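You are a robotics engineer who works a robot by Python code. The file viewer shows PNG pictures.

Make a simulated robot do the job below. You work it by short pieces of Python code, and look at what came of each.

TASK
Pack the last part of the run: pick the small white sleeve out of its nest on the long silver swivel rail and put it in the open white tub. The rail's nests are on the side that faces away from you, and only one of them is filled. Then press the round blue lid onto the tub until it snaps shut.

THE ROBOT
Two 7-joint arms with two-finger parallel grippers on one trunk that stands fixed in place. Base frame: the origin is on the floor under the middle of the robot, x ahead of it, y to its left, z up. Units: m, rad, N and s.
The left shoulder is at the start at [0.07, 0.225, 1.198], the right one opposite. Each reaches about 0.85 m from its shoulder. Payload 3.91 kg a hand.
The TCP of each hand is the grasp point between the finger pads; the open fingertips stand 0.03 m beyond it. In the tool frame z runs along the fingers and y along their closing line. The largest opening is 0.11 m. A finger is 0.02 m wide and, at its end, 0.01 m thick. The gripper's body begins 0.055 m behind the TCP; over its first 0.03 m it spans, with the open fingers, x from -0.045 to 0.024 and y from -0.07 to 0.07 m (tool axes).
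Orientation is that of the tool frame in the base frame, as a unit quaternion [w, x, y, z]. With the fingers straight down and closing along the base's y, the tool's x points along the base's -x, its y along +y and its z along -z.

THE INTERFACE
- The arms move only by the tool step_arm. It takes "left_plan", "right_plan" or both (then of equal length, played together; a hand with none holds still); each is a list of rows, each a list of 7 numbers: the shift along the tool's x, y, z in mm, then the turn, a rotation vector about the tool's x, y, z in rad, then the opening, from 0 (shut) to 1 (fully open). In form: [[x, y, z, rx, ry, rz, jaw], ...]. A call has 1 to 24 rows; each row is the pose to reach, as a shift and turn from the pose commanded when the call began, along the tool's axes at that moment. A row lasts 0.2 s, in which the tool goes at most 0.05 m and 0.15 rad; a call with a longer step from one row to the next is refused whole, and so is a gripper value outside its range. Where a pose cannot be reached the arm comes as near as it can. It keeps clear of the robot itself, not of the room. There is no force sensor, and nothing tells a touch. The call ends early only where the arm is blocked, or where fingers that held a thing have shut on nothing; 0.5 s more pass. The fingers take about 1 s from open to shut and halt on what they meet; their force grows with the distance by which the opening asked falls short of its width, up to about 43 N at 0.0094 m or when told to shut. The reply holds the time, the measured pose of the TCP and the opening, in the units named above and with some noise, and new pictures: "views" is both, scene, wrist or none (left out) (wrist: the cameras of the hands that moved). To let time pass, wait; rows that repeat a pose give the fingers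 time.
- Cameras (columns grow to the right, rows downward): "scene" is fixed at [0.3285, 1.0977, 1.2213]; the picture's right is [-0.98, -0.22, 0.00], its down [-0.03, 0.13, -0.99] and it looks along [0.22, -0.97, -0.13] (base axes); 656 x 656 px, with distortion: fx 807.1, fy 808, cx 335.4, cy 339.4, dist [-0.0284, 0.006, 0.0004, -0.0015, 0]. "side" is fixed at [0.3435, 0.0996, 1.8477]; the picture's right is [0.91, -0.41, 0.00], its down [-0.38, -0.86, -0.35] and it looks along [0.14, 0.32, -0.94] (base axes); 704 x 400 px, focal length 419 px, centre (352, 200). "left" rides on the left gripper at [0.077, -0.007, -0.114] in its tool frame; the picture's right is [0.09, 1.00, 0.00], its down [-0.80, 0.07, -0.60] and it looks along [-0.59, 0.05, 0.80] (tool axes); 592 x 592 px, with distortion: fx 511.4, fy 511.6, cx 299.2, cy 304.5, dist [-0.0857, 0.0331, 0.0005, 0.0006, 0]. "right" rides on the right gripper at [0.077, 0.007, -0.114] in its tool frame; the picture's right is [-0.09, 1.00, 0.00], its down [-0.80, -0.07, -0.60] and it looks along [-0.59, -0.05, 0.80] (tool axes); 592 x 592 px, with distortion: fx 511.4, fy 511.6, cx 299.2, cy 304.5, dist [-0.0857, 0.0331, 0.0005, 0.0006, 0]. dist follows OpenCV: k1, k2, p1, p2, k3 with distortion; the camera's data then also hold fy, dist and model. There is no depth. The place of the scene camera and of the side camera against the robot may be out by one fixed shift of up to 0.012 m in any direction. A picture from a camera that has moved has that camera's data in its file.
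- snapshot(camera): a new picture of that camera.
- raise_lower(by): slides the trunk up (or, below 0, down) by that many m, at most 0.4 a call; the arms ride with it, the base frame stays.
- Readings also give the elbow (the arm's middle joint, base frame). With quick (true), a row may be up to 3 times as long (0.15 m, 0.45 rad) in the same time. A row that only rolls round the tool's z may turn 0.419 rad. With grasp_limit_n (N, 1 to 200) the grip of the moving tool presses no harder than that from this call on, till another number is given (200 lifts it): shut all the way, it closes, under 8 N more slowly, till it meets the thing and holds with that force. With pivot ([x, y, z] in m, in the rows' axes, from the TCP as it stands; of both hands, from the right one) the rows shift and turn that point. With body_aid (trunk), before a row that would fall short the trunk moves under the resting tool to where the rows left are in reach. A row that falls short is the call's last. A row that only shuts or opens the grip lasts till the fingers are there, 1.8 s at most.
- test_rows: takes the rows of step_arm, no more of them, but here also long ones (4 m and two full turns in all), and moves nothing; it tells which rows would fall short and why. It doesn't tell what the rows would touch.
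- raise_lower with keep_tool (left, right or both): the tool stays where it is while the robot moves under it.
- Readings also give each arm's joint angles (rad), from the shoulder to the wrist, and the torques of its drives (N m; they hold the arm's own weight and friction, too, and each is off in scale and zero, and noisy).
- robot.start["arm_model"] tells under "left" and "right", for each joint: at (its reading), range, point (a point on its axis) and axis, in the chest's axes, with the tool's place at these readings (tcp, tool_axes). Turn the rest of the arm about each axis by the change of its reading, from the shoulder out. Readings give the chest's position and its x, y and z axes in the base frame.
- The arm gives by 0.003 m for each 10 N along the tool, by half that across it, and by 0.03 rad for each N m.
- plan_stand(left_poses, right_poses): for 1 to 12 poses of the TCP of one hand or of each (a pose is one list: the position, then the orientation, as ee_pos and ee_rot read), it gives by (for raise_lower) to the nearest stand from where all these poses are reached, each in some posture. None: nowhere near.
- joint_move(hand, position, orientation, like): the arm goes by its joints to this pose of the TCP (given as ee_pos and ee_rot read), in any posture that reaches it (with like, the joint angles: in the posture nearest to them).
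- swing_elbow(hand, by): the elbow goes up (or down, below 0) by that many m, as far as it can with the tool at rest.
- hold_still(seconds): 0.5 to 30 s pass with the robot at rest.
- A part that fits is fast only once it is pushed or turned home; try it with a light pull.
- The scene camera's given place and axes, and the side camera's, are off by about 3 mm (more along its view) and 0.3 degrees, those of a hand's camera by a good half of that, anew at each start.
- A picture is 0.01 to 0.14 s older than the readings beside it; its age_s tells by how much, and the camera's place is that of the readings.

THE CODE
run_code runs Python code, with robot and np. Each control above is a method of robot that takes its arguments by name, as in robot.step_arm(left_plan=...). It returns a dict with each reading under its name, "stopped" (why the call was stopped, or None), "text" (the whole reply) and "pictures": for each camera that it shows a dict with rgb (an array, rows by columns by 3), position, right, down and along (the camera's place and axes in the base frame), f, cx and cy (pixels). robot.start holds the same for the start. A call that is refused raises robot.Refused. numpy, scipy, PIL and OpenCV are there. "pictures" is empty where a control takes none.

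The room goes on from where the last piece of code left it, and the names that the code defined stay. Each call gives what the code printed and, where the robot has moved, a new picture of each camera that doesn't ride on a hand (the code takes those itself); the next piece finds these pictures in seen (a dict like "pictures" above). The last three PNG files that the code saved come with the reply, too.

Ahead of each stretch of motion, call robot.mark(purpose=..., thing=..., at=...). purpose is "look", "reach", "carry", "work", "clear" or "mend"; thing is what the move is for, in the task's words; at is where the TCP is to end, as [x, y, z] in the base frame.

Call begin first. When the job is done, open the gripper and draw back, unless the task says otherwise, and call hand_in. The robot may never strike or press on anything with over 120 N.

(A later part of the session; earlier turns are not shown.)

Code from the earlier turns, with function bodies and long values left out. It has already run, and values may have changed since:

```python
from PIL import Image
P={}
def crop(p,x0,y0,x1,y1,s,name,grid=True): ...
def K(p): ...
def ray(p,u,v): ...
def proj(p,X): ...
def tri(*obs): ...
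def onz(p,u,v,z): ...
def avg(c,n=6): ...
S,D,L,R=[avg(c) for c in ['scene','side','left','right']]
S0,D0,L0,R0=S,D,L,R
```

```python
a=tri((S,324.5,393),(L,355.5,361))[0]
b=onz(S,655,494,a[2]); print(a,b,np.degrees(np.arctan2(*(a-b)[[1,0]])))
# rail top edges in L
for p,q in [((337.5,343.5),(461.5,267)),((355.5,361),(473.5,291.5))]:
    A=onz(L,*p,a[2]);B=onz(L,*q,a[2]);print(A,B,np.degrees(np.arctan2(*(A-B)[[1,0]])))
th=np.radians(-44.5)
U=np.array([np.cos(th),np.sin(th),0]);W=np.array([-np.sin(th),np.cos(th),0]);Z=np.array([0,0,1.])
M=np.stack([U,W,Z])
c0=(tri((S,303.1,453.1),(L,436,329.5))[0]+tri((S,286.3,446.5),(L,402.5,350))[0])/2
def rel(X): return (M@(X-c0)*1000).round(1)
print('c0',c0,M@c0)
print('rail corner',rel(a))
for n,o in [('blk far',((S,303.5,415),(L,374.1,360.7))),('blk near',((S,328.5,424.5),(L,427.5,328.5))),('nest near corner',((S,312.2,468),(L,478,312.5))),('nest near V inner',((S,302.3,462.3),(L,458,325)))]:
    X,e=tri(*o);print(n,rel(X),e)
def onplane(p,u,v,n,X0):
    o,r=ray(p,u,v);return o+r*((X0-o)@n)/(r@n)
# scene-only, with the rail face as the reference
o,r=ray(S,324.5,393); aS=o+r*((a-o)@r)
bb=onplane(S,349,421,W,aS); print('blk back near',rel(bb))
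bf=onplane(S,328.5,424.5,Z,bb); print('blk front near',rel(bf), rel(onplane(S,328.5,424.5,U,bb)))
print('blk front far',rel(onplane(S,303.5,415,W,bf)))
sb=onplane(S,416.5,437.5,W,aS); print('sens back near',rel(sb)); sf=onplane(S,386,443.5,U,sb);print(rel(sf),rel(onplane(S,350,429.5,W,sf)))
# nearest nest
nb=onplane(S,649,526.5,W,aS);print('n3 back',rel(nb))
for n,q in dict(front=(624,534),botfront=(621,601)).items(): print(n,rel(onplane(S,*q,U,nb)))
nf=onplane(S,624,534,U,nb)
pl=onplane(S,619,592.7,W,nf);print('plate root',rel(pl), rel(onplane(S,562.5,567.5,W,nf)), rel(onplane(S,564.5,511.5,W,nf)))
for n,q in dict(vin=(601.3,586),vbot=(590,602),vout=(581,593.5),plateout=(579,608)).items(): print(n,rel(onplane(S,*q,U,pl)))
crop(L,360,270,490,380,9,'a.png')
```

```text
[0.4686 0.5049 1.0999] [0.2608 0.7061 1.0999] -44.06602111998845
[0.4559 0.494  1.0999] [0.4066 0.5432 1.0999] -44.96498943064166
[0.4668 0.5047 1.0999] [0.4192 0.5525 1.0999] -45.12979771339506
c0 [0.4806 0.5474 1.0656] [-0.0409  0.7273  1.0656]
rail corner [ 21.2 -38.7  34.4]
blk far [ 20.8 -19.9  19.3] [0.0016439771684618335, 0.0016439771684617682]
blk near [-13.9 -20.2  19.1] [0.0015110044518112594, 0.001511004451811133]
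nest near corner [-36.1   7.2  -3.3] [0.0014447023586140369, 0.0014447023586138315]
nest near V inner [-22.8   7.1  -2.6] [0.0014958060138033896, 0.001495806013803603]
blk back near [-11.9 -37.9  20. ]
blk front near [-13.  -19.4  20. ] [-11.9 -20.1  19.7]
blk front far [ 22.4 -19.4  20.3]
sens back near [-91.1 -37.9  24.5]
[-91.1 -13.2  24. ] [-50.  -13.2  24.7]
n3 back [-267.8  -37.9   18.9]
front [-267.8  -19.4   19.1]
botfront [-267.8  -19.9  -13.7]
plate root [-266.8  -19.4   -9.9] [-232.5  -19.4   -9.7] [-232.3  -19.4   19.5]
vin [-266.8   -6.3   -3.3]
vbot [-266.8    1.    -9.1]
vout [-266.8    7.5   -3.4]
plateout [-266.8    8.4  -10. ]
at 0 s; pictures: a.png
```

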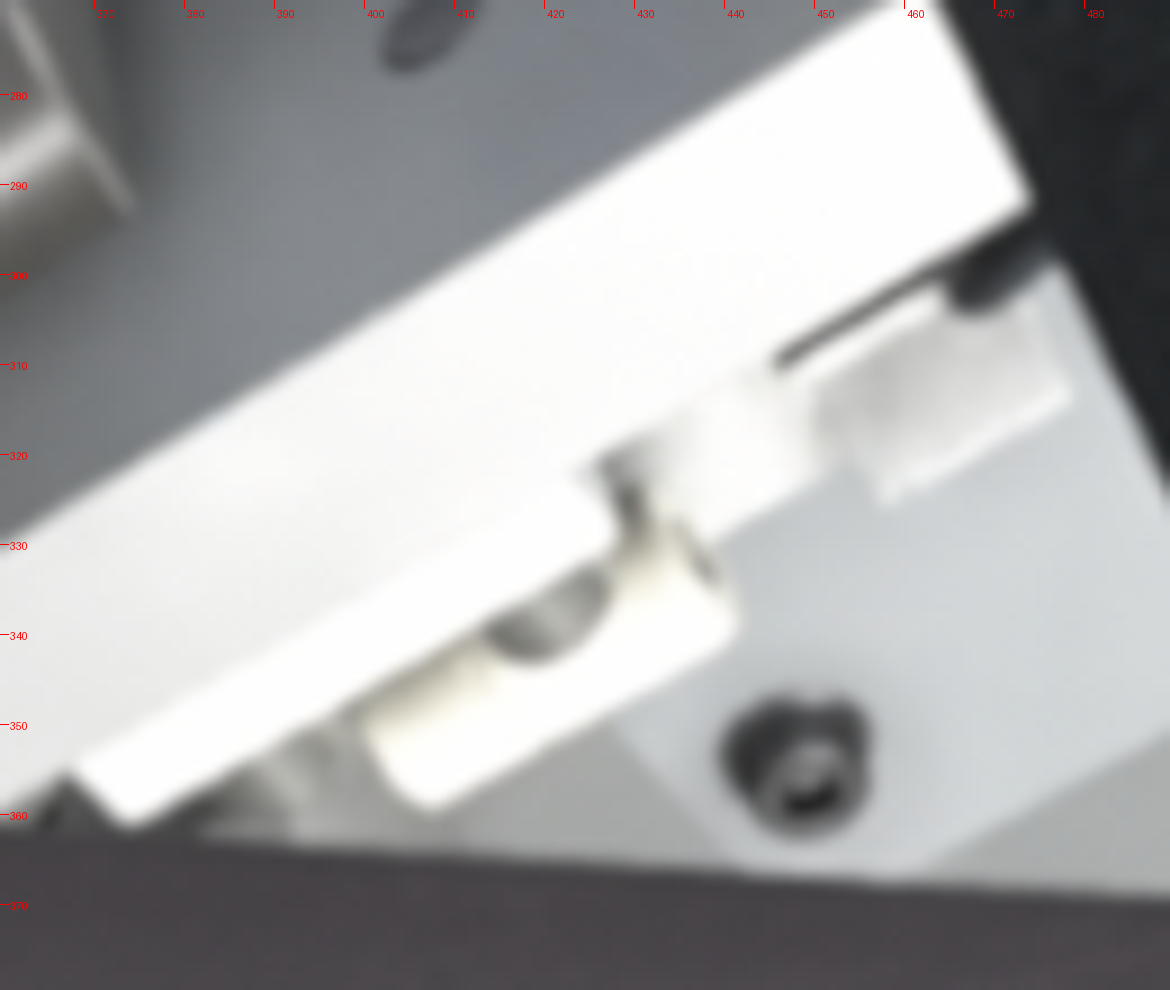

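```python
from scipy.spatial.transform import Rotation as Rot, Slerp
from scipy.optimize import least_squares
th=np.radians(-44.7)
U=np.array([np.cos(th),np.sin(th),0]);W=np.array([-np.sin(th),np.cos(th),0]);M=np.stack([U,W,Z])
def q2R(q): return Rot.from_quat([q[1],q[2],q[3],q[0]]).as_matrix()
def R2q(Rm):
    q=Rot.from_matrix(Rm).as_quat(); return [q[3],q[0],q[1],q[2]]
R0m=np.diag([-1.,1,-1])
def ori(yaw,tilt=0,roll=0):
    # yaw: heading in degrees; tilt: fingers point forward (away from the camera side) by this much
    return Rot.from_euler('z',yaw,degrees=True).as_matrix()@Rot.from_euler('y',-tilt,degrees=True).as_matrix()@Rot.from_euler('x',roll,degrees=True).as_matrix()@R0m
print(ori(0,30))
def pose(p,Rm): return list(map(float,p))+list(map(float,R2q(Rm)))
print(robot.plan_stand(left_poses=[pose(c0+[0,0,0.028],ori(45.3))])['text'])
for t in [0,10,15,20,25,30,40]:
    print(t,robot.plan_stand(left_poses=[pose([0.703-0.025*np.sin(np.radians(t)),0.404-0.007*np.sin(np.radians(t)),0.935],ori(16,t))])['text'])
for q in [(281.5,452.5),(290.3,457),(302.3,462.3),(312.2,468)]: print(rel(onplane(S,*q,W,c0+W*0.0075)))
crop(L,0,50,150,200,7,'a.png');crop(R,472,30,592,170,7,'b.png');crop(L,0,160,592,400,3,'c.png')
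```

```text
[[-0.866  0.     0.5  ]
 [ 0.     1.     0.   ]
 [-0.5    0.    -0.866]]
by: 0.0
0 by: None
10 by: 0.0
15 by: 0.0
20 by: -0.1
25 by: -0.1
30 by: -0.1
40 by: 0.0
[ 8.7  7.5 -1.8]
[-4.3  7.5 -2.1]
[-21.3   7.5  -1.9]
[-34.7   7.5  -2.7]
at 0 s; pictures: scene, side, a.png, b.png, c.png
```

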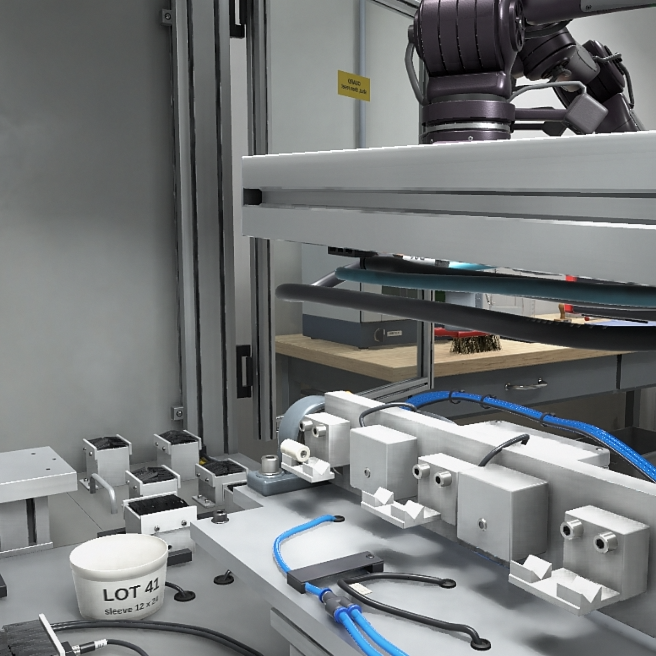

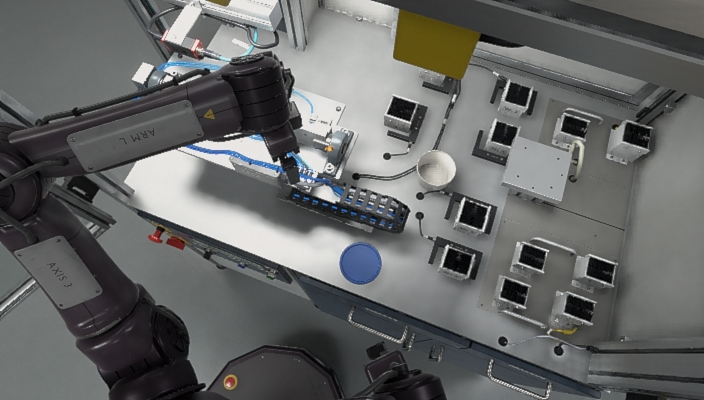

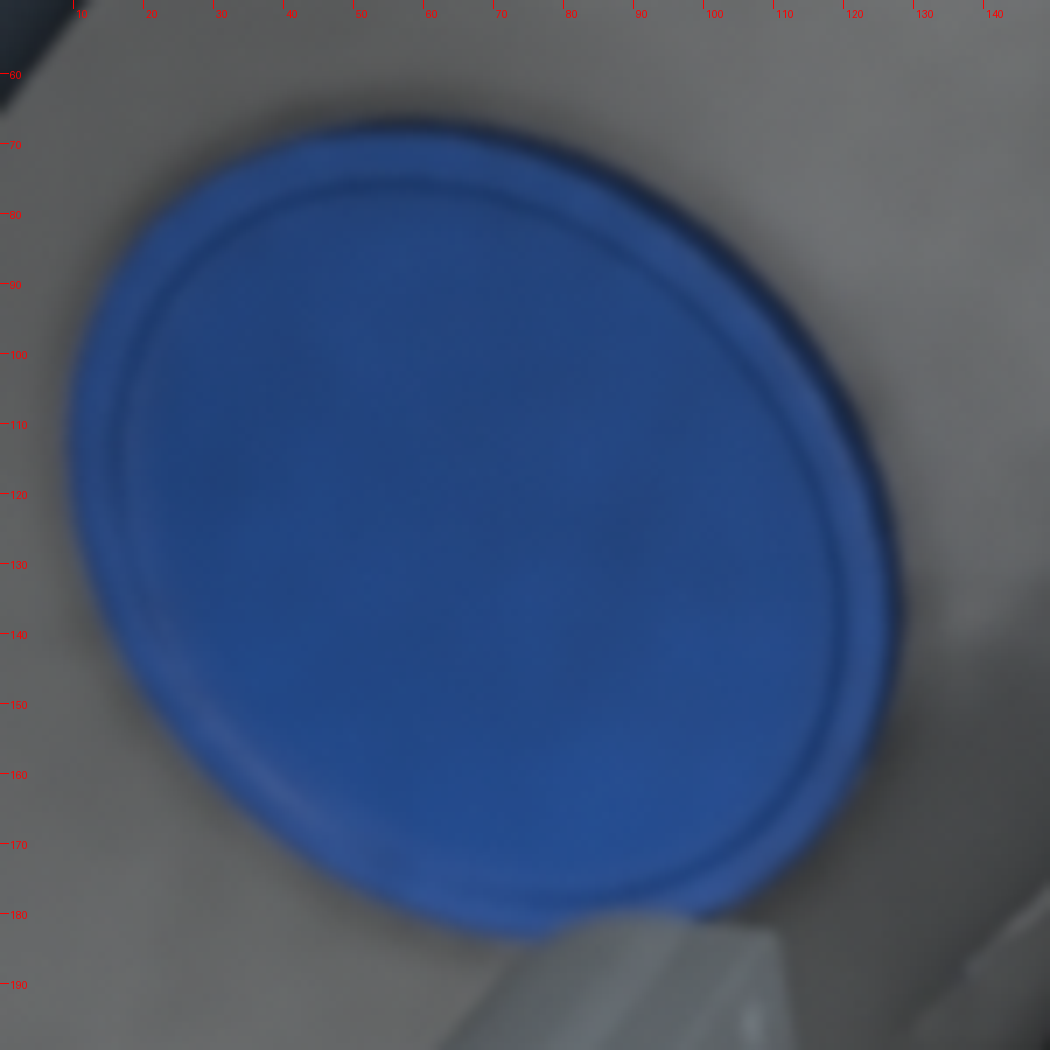

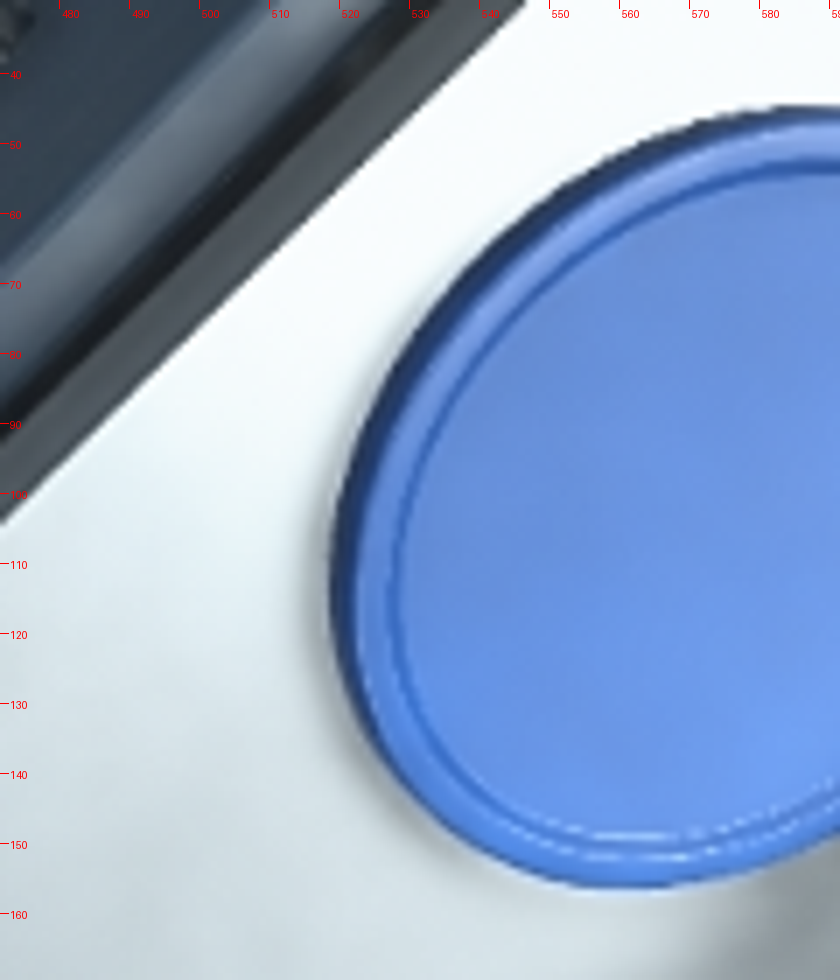

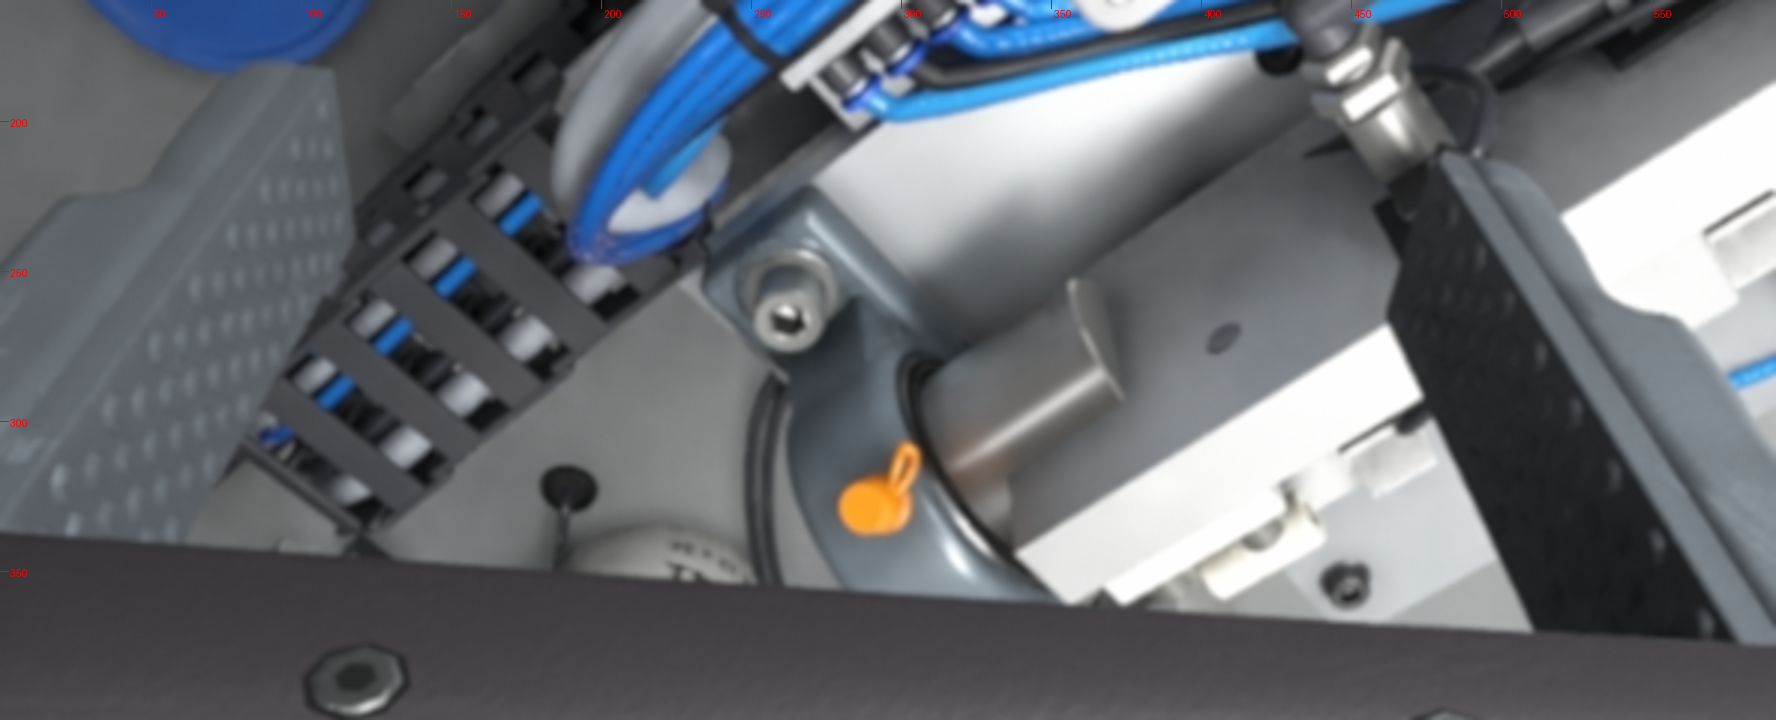

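```python
r0=robot.snapshot(camera='left')
def tp(r,h='left'): return np.array(r[h+'_ee_pos']),q2R(r[h+'_ee_rot'])
p,Rm=tp(r0); print(p)
for q,s in [((110,183),-1),((118,236),-1),((0,333),-1),((479,210),1),((463,264),1),((574,372),1),((510,368),1)]:
    X=onplane(r0['pictures']['left'],*q,Rm[:,1],p+Rm[:,1]*0.055*s); print(q,(Rm.T@(X-p)*1000).round(1))
def px(x0,y0,s,pts): return [(x0+a/s-0.5,y0+b/s-0.5) for a,b in pts]
ringL=px(0,50,7,[(400,183),(550,213),(700,310),(800,450),(840,620),(800,780),(700,870),(190,275),(118,450),(280,208)])
ringR=px(472,30,7,[(800,167),(680,192),(560,270),(460,390),(400,530),(397,650),(450,770),(540,830),(640,847),(800,808)])
outL=px(0,50,7,[(68,450),(100,620),(200,780),(350,890),(510,940),(730,910),(830,820),(110,290),(190,195)])
outD=px(320,130,6,[(244,673),(118,800),(244,928),(371,800),(155,710),(333,710),(155,890),(333,890)])
def fitc(sets,z=None,x0=(0.44,0.28,0.86,0.045)):
    def res(x):
        zz=x[2] if z is None else z
        return [np.linalg.norm(onz(p,*q,zz)[:2]-x[:2])-x[3] for p,pts in sets for q in pts]+[0 if z is None else x[2]-z]
    s=least_squares(res,x0,x_scale=0.01); return s.x,np.std(s.fun).round(5)
x,e=fitc([(L,ringL),(R,ringR)]);print('ring',x,e)
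print('outL',fitc([(L,outL)],z=x[2]-0.001)); print('outD',fitc([(D,outD)],z=x[2]-0.001))
rimS=px(40,500,6,[(178,345),(230,402),(380,431),(520,418),(660,373),(768,285),(720,226),(560,201),(400,213),(260,260)])
rimD=px(320,130,6,[(700,121),(583,228),(817,228),(698,337),(617,152),(783,152),(615,305),(782,303)])
print('tub',fitc([(S,rimS),(D,rimD)],x0=(0.7,0.4,0.91,0.045)))
```

```text
Traceback (most recent call last):
  File "code8", line 4, in <module>
    p,Rm=tp(r0); print(p)
         ~~^^^^
  File "code8", line 3, in tp
    def tp(r,h='left'): return np.array(r[h+'_ee_pos']),q2R(r[h+'_ee_rot'])
                                        ~^^^^^^^^^^^^^
KeyError: 'left_ee_pos'
at 0 s; pictures: none, as the robot has not moved
```

```python
print(r0.keys(), r0['text'])
p,Rm=tp(robot.start); print(p)
for q,s in [((110,183),-1),((118,236),-1),((0,333),-1),((479,210),1),((463,264),1),((574,372),1),((510,368),1)]:
    X=onplane(L,*q,Rm[:,1],p+Rm[:,1]*0.055*s); print(q,(Rm.T@(X-p)*1000).round(1))
def px(x0,y0,s,pts): return [(x0+a/s-0.5,y0+b/s-0.5) for a,b in pts]
ringL=px(0,50,7,[(400,183),(550,213),(700,310),(800,450),(840,620),(800,780),(700,870),(190,275),(118,450),(280,208)])
ringR=px(472,30,7,[(800,167),(680,192),(560,270),(460,390),(400,530),(397,650),(450,770),(540,830),(640,847),(800,808)])
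outL=px(0,50,7,[(68,450),(100,620),(200,780),(350,890),(510,940),(730,910),(830,820),(110,290),(190,195)])
outD=px(320,130,6,[(244,673),(118,800),(244,928),(371,800),(155,710),(333,710),(155,890),(333,890)])
def fitc(sets,z=None,x0=(0.44,0.28,0.86,0.045)):
    def res(x):
        zz=x[2] if z is None else z
        return [np.linalg.norm(onz(p,*q,zz)[:2]-x[:2])-x[3] for p,pts in sets for q in pts]+[0 if z is None else x[2]-z]
    s=least_squares(res,x0,x_scale=0.01); return s.x,np.std(s.fun).round(5)
x,e=fitc([(L,ringL),(R,ringR)]);print('ring',x,e)
print('outL',fitc([(L,outL)],z=x[2]-0.001)); print('outD',fitc([(D,outD)],z=x[2]-0.001))
rimS=px(40,500,6,[(178,345),(230,402),(380,431),(520,418),(660,373),(768,285),(720,226),(560,201),(400,213),(260,260)])
rimD=px(320,130,6,[(700,121),(583,228),(817,228),(698,337),(617,152),(783,152),(615,305),(782,303)])
print('tub',fitc([(S,rimS),(D,rimD)],x0=(0.7,0.4,0.91,0.045)))
```

```text
dict_keys(['stopped', 'text', 'taken', 'pictures']) taken
[0.3693 0.466  1.1788]
(110, 183) [ 13.6 -55.   25.7]
(118, 236) [ -4.6 -55.   26.7]
(0, 333) [ 13.9 -55.  -42.6]
(479, 210) [13.8 55.  27.6]
(463, 264) [-5.1 55.  26.7]
(574, 372) [ 12.3  55.  -41. ]
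(510, 368) [ -6.1  55.  -20.6]
ring [0.4423 0.2759 0.8612 0.0441] 0.00025
outL (array([0.4433, 0.2747, 0.8602, 0.0499]), np.float64(0.00032))
outD (array([0.445 , 0.2792, 0.8602, 0.0505]), np.float64(0.00034))
tub (array([0.7031, 0.4068, 0.9146, 0.0476]), np.float64(0.00214))
at 0 s; pictures: none, as the robot has not moved
```

```python
from scipy.interpolate import PchipInterpolator
state={'r':robot.start}
def cur(): return tp(state['r'])
def mkrows(wps,n=None,jaw0=None,start=None,vmax=0.032,wmax=0.11):
    # wps: list of (pos,R,jaw); smooth path with eased timing
    p0,Ra=start if start is not None else cur()
    if jaw0 is None: jaw0=state.get('jaw',1.0)
    V=[np.r_[0,0,0,0,0,0,jaw0]]
    for p,Rb,j in wps: V.append(np.r_[Ra.T@(np.array(p)-p0),Rot.from_matrix(Ra.T@Rb).as_rotvec(),j])
    V=np.array(V); d=np.diff(V,axis=0)
    seg=np.maximum(np.maximum(np.linalg.norm(d[:,:3],axis=1)/vmax,np.linalg.norm(d[:,3:6],axis=1)/wmax),1e-3)
    s=np.r_[0,np.cumsum(seg)]
    f=PchipInterpolator(s,V,axis=0)
    if n is None: n=int(min(24,max(2,np.ceil(s[-1]*1.3+1))))
    t=np.linspace(0,1,401); v=np.minimum(1,np.minimum(t,1-t)/0.22+0.05); c=np.r_[0,np.cumsum((v[1:]+v[:-1])/2)]; c/=c[-1]
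    rows=f(np.interp(np.arange(1,n+1)/n,t,c)*s[-1]); rows[:,:3]*=1000; rows[:,6]=np.clip(rows[:,6],0,1)
    return rows.tolist()
def show(r):
    p,Rm=tp(r); print('t',r['time'],'stopped',r['stopped'],'pos',p,'z-axis',Rm[:,2],'y-axis',Rm[:,1],'w',r['left_gripper_width'])
    print(' q',r['left_joint angles'],'tau',r['left_joint torques'],'elbow',r['left_elbow'],'chest',r['chest position'])
def go(rows,**kw):
    r=robot.step_arm(left_plan=rows,**kw); state['r']=r; state['jaw']=rows[-1][6]; show(r); return r
for q in [(256,35),(247,53),(228,60),(200,50)]: print(rel(onz(D,*q,1.2)))
Rs=ori(45.3)
g=c0+W*0.002
rows=mkrows([(g-W*0.03+[0,0,0.098],ori(38),0.5),(g+[0,0,0.072],Rs,0.38)])
print(np.array(rows).round(2)); print(robot.test_rows(left_plan=rows)['text'])
rows2=mkrows([(g-W*0.03+[0,0,0.098],ori(38),0.5),(g+[0,0,0.072],Rs,0.38),(g+[0,0,0.028],Rs,0.38)])
print(robot.test_rows(left_plan=rows2))
```

```text
[-159.    60.   134.4]
[-156.8   15.5  134.4]
[-183.2  -11.7  134.4]
[-243.2   -9.7  134.4]
[[  -2.89    0.98    0.02   -0.     -0.     -0.02    0.98]
 [ -10.59    4.11    0.21   -0.     -0.     -0.09    0.94]
 [ -22.19   10.02    0.89   -0.     -0.     -0.18    0.88]
 [ -34.39   17.48    2.13   -0.     -0.     -0.27    0.82]
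 [ -46.92   26.15    3.94   -0.     -0.     -0.36    0.75]
 [ -59.74   35.81    6.36   -0.     -0.     -0.45    0.68]
 [ -72.81   46.23    9.43   -0.     -0.     -0.54    0.6 ]
 [ -86.08   57.17   13.19   -0.     -0.     -0.63    0.53]
 [ -99.43   69.13   21.68   -0.     -0.     -0.71    0.46]
 [-108.96   79.2    35.49   -0.     -0.     -0.77    0.4 ]
 [-112.64   83.15   40.85   -0.     -0.     -0.79    0.38]]
every row is in reach
{'stopped': None, 'text': 'every row is in reach', 'every row is in reach': '', 'pictures': {}}
at 0 s; pictures: scene, side
```

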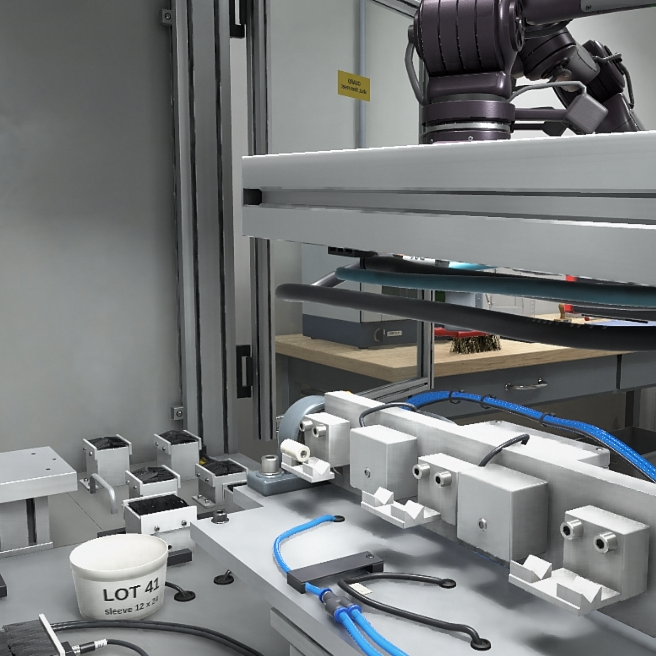

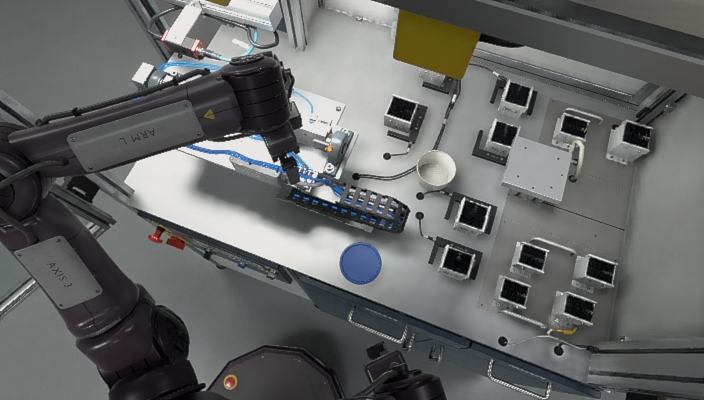

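```python
robot.mark(purpose='reach',thing='small white sleeve',at=(g+[0,0,0.028]).tolist())
r=go(rows)
L1=avg('left',4);S1=avg('scene',4)
Image.fromarray(L1['rgb']).resize((1184,1184),Image.BICUBIC).save('a.png')
crop(S1,230,330,390,500,6,'b.png')
crop(L1,200,90,400,290,6,'c.png')
```

```text
t 3.8 stopped None pos [0.4814 0.5461 1.1358] z-axis [ 0.  0. -1.] y-axis [-0.7119  0.7023  0.    ] w 0.0412
 q [-0.503, 2.491, 0.028, 1.155, -1.304, 0.97, 2.356] tau [13.54, 9.17, 4.33, -6.23, -0.1, -0.01, 0.07] elbow [0.2018, 0.4071, 1.3943] chest [0.0039, 0.0019, 1.1979]
at 4 s; pictures: scene, side, a.png, b.png, c.png
```

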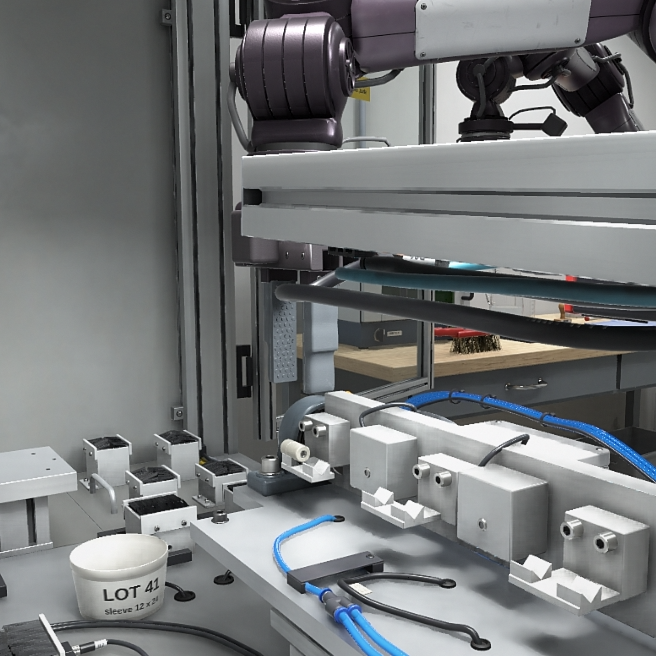

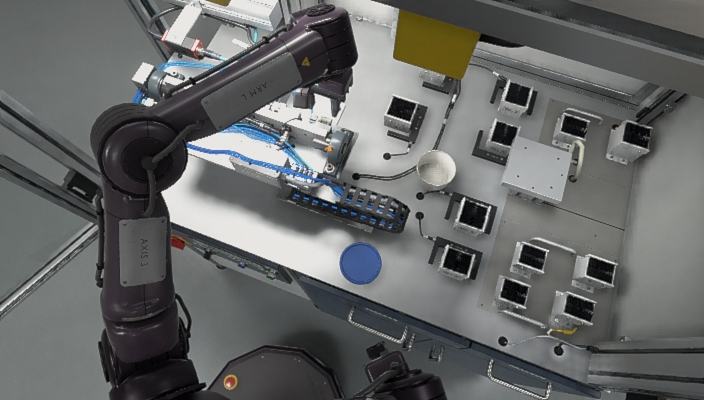

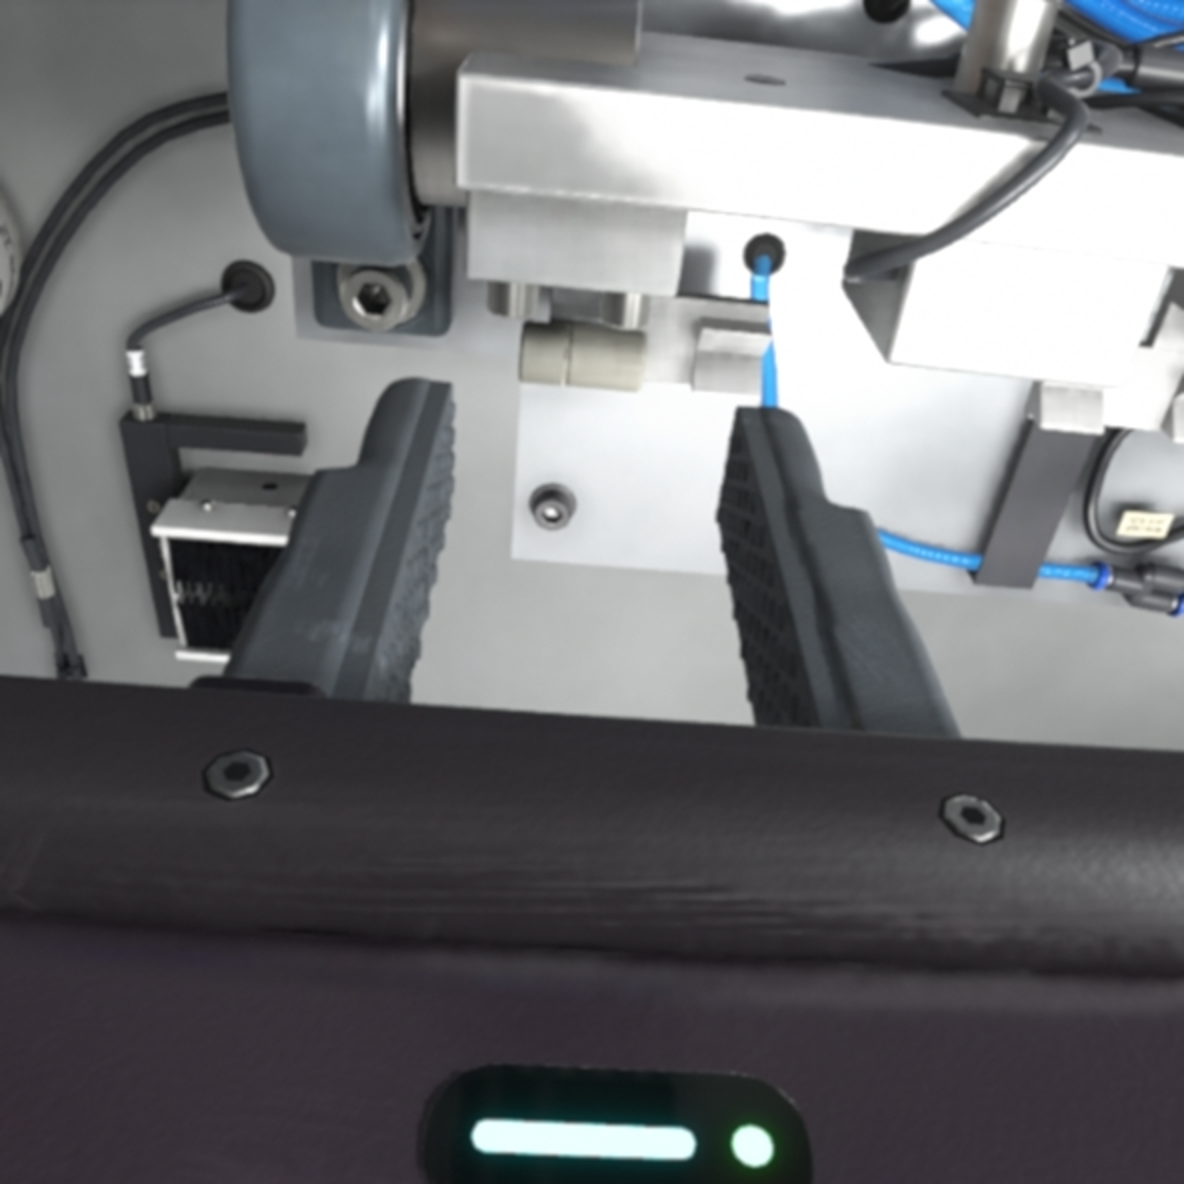

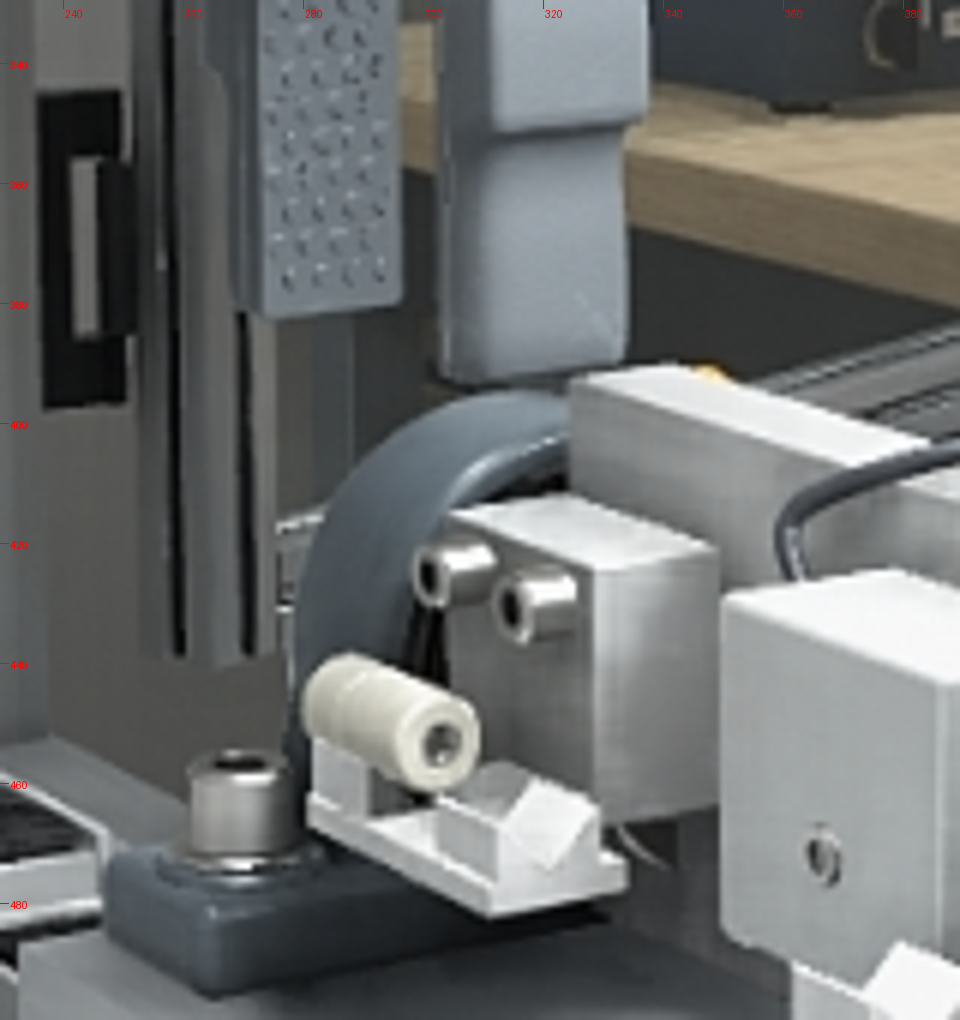

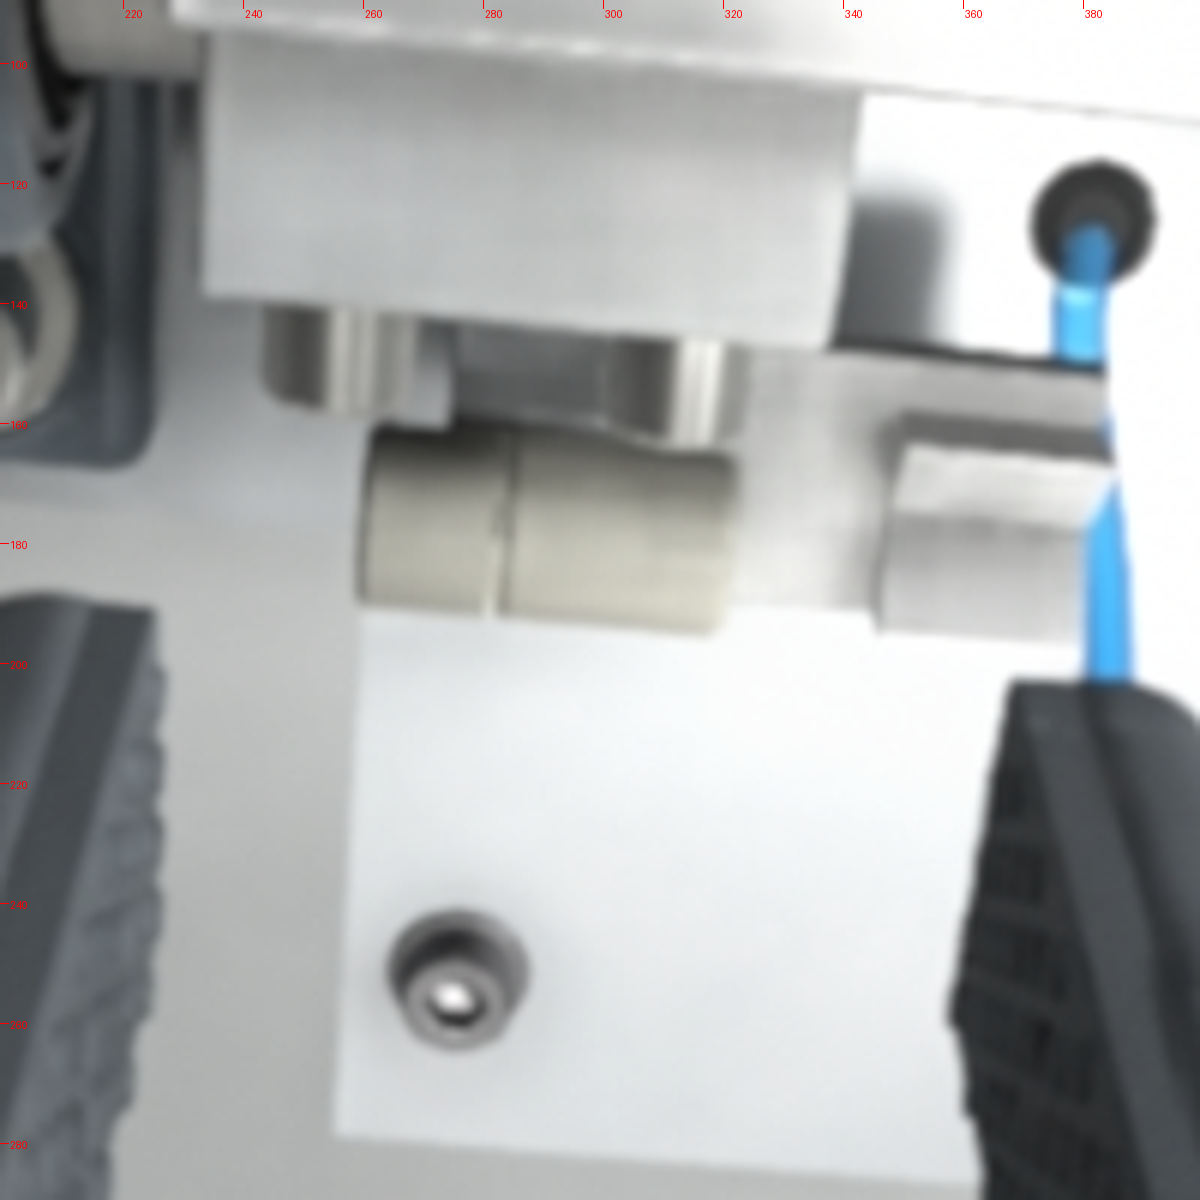

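```python
r1=state['r']; p1,R1=tp(r1)
L0['cam']='L';L1['cam']='L';S0['cam']='S';S1['cam']='S';D0['cam']='D';R0['cam']='R'
print(L1['position'], p1+R1@np.array([0.077,-0.007,-0.114]))
for n,o in dict(f1=((S1,296.5,380.2),(L1,225.7,190.7)),f2=((S1,273.3,382.7),(L1,225.5,246)),f3=((S1,302.8,392.5),(L1,357.5,259)),near=((S1,303.1,453.1),(L1,320.5,179.5)),far=((S1,286.3,446.5),(L1,260.5,174.5)),V=((S1,302.3,462.3),(L1,345.5,194.5))).items():
    X,e=tri(*o);print(n,(R1.T@(X-p1)*1000).round(1),round(e[0]*2000,1))
pts=dict(
 near=[(S0,303.1,453.1),(L1,320.5,179.5),(L0,436,330.5)],
 far=[(S0,286.3,446.5),(L1,260.5,174.5)],
 V=[(S0,302.3,462.3),(L1,345.5,194.5),(L0,457.5,325.5)],
 V2=[(S0,312.2,468),(L1,379.5,197),(L0,478.5,313.5)],
 blkfar=[(S0,303.5,415),(L0,374.1,361.3),(L1,233.2,138.5)],
 blknear=[(S0,328.5,424.5),(L0,428.3,328.7),(L1,338,147.5)],
 rail=[(S0,324.5,393),(L0,355.5,361),(L1,228,92.8)],
 screw=[(L0,449.3,357),(L1,275,255.5),(D0,337.8,108.2),(S0,220,512.5)],
 bscrew=[(S0,269.5,456.3),(D0,344.5,130),(L1,186,150)],
 bscrew2=[(L0,262.3,265.5),(D0,329,166)],
 grom=[(D0,419.3,195),(S0,184,595),(L0,189.3,322.3)],
 grom2=[(D0,419,214.7),(S0,224,579)],
 grom3=[(D0,386.5,155.7),(L1,123,142.5)],
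 grom4=[(S0,338,518.3),(L1,381.7,126.3)],
 orange=[(L0,289,329.3),(D0,329.5,148)],
 gromR=[(D0,502.5,340.5),(R0,287,311)])
ps,Rs0=tp(robot.start)
def fpt(p,Rm,x,y,z=0.03): return p+Rm@np.array([x,y,z])
known=[(fpt(p1,R1,0.01,-0.0206),[(S1,296.5,380.2),(L1,225.7,190.7)]),(fpt(p1,R1,-0.01,-0.0206),[(S1,273.3,382.7)]),
 (fpt(p1,R1,-0.01,0.0206),[(S1,302.8,392.5),(L1,357.5,259)]),(fpt(p1,R1,0.01,0.0206),[(L1,367.8,202.8)])]
def corr(p,c):
    B=np.stack([p['right'],p['down'],p['along']],1); q=dict(p)
    q['position']=p['position']+B@c[:3]; B2=B@Rot.from_rotvec(c[3:6]).as_matrix()
    q['right'],q['down'],q['along']=B2.T; return q
cams=['L','R','S','D']
pri={'L':[.002,.002,.004,.003,.003,.003],'R':[.002,.002,.004,.003,.003,.003],'S':[.006,.006,.008,.005,.005,.005],'D':[.006,.006,.008,.005,.005,.005]}
def BA(pts,known,circles={}):
    names=list(pts); cn=list(circles)
    x0=np.r_[np.zeros(24),np.concatenate([tri(*pts[n])[0] for n in names]),np.concatenate([circles[n][0] for n in cn]) if cn else []]
    def res(x):
        C={c:x[6*i:6*i+6] for i,c in enumerate(cams)}; out=[C[c]/pri[c] for c in cams]; cache={}
        def cc(p):
            if id(p) not in cache: cache[id(p)]=corr(p,C[p['cam']])
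            return cache[id(p)]
        for i,n in enumerate(names):
            for p,u,v in pts[n]: out.append((proj(cc(p),x[24+3*i:27+3*i])[0]-[u,v])/0.8)
        for X,ob in known:
            for p,u,v in ob: out.append((proj(cc(p),X)[0]-[u,v])/(1.5 if p['cam']=='L' else 0.8))
        k=24+3*len(names)
        for i,n in enumerate(cn):
            c=x[k+4*i:k+4*i+4]
            for p,qs in circles[n][1]:
                pc=cc(p); 
                for q in qs:
                    X=onz(pc,*q,c[2]); d=X[:2]-c[:2]; a=np.arctan2(d[1],d[0])
                    e=proj(pc,[[c[0]+c[3]*np.cos(a+da),c[1]+c[3]*np.sin(a+da),c[2]] for da in (0,0.01)]); t=e[1]-e[0]; t/=np.linalg.norm(t)
                    out.append([(t[0]*(q[1]-e[0][1])-t[1]*(q[0]-e[0][0]))/0.9])
        return np.concatenate(out)
    s=least_squares(res,x0,x_scale=0.002,loss='soft_l1')
    C={c:s.x[6*i:6*i+6] for i,c in enumerate(cams)}
    X={n:s.x[24+3*i:27+3*i] for i,n in enumerate(names)}; k=24+3*len(names)
    X.update({n:s.x[k+4*i:k+4*i+4] for i,n in enumerate(cn)})
    print('rms',np.sqrt(np.mean(s.fun**2)),'max',np.abs(s.fun).max()); 
    for c in cams: print(c,(C[c]*1000).round(1))
    return C,X
circles=dict(lidring=([0.442,0.276,0.861,0.044],[(L0,ringL),(R0,ringR)]),tub=([0.703,0.407,0.914,0.0476],[(S0,rimS),(D0,rimD)]))
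C,X=BA(pts,known,circles)
for n in X: print(n,X[n],(R1.T@(X[n][:3]-p1)*1000).round(1))
```

```text
[0.4326 0.4875 1.2516] [0.4323 0.4864 1.2498]
f1 [ 13.6 -21.8  22.8] 0.0
f2 [ -5.6 -22.   23.1] 1.0
f3 [-5.9 20.1 23.1] 0.6
near [ 0.4  9.3 69.8] 0.5
far [ -0.  -13.9  70.2] 0.1
V [-6.5 20.1 73. ] 0.2
rms 0.5322143056793578 max 1.8564663620762583
L [ 1.  -1.2  5.5 -4.1 -4.3  5.6]
R [-0.7  0.2  1.9 -0.3 -1.2  0.1]
S [-3.   6.   2.1 -3.4  0.2  6. ]
D [ 2.1  3.7  5.7 -2.8  0.3  2.1]
near [0.4768 0.556  1.0588] [-3.8 10.3 77. ]
far [0.4936 0.5395 1.0585] [ -3.8 -13.3  77.3]
V [0.4739 0.5686 1.0559] [-10.7  21.2  79.9]
V2 [0.4642 0.5786 1.0555] [-11.   35.1  80.3]
blkfar [0.4857 0.5191 1.0779] [ 16.2 -22.   57.9]
blknear [0.4608 0.5441 1.0776] [15.9 13.3 58.2]
rail [0.4728 0.5057 1.0927] [ 34.8 -22.3  43.1]
screw [0.5289 0.5864 1.0218] [-62.1  -5.5 114. ]
bscrew [0.5143 0.5159 1.0435] [ -1.7 -44.6  92.3]
bscrew2 [0.4515 0.4534 1.0409] [ 87.  -43.8  94.9]
grom [0.6539 0.3698 0.8493] [   4.4 -246.6  286.5]
grom2 [0.6278 0.3243 0.849 ] [  55.1 -260.1  286.8]
grom3 [0.6254 0.5037 0.8495] [ -71.  -132.3  286.3]
grom4 [0.4495 0.5683 1.0171] [  6.6  38.3 118.7]
orange [0.4619 0.47   1.0835] [ 67.9 -39.5  52.3]
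gromR [ 0.6614 -0.015   0.8555] [ 273.  -522.2  280.3]
lidring [0.445  0.276  0.8562 0.0442] [ 217.8 -163.8  279.6]
tub [0.7066 0.4028 0.9054 0.0473] [ -56.2 -260.9  230.4]
at 4 s; pictures: none, as the robot has not moved
```

```python
print(np.array([robot.snapshot(camera='left')['pictures']['left']['position'] for i in range(3)]))
j=0.38
rows=[[-2.5,-0.7,3,0,0,0,j],[-5,-1.3,11,0,0,0,j],[-5.6,-1.5,22,0,0,0,j],[-5.6,-1.5,33,0,0,0,j],[-5.6,-1.5,41,0,0,0,j],[-5.6,-1.5,45.5,0,0,0,j],[-5.6,-1.5,47.8,0,0,0,j]]
robot.mark(purpose='reach',thing='small white sleeve',at=(p1+R1@np.array(rows[-1][:3])/1000).tolist())
r=go(rows)
L2=avg('left',4);S2=avg('scene',4);L2['cam']='L';S2['cam']='S';r2=r
print(L2['position']-L1['position'])
crop(S2,255,400,355,500,10,'b.png')
crop(L2,190,120,410,300,5,'c.png')
```

```text
[[0.4326 0.4875 1.2516]
 [0.4326 0.4875 1.2516]
 [0.4326 0.4875 1.2516]]
t 5.4 stopped None pos [0.486  0.5495 1.0892] z-axis [-0.0018 -0.0008 -1.    ] y-axis [-0.7119  0.7023  0.0008] w 0.0412
 q [-0.548, 2.4, 0.087, 1.21, -1.234, 0.852, 2.438] tau [13.73, 9.56, 5.01, -5.72, -0.01, 0.01, 0.06] elbow [0.205, 0.4259, 1.3785] chest [0.004, 0.0021, 1.1979]
[ 0.0045  0.0026 -0.0485]
at 5 s; pictures: scene, side, b.png, c.png
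```

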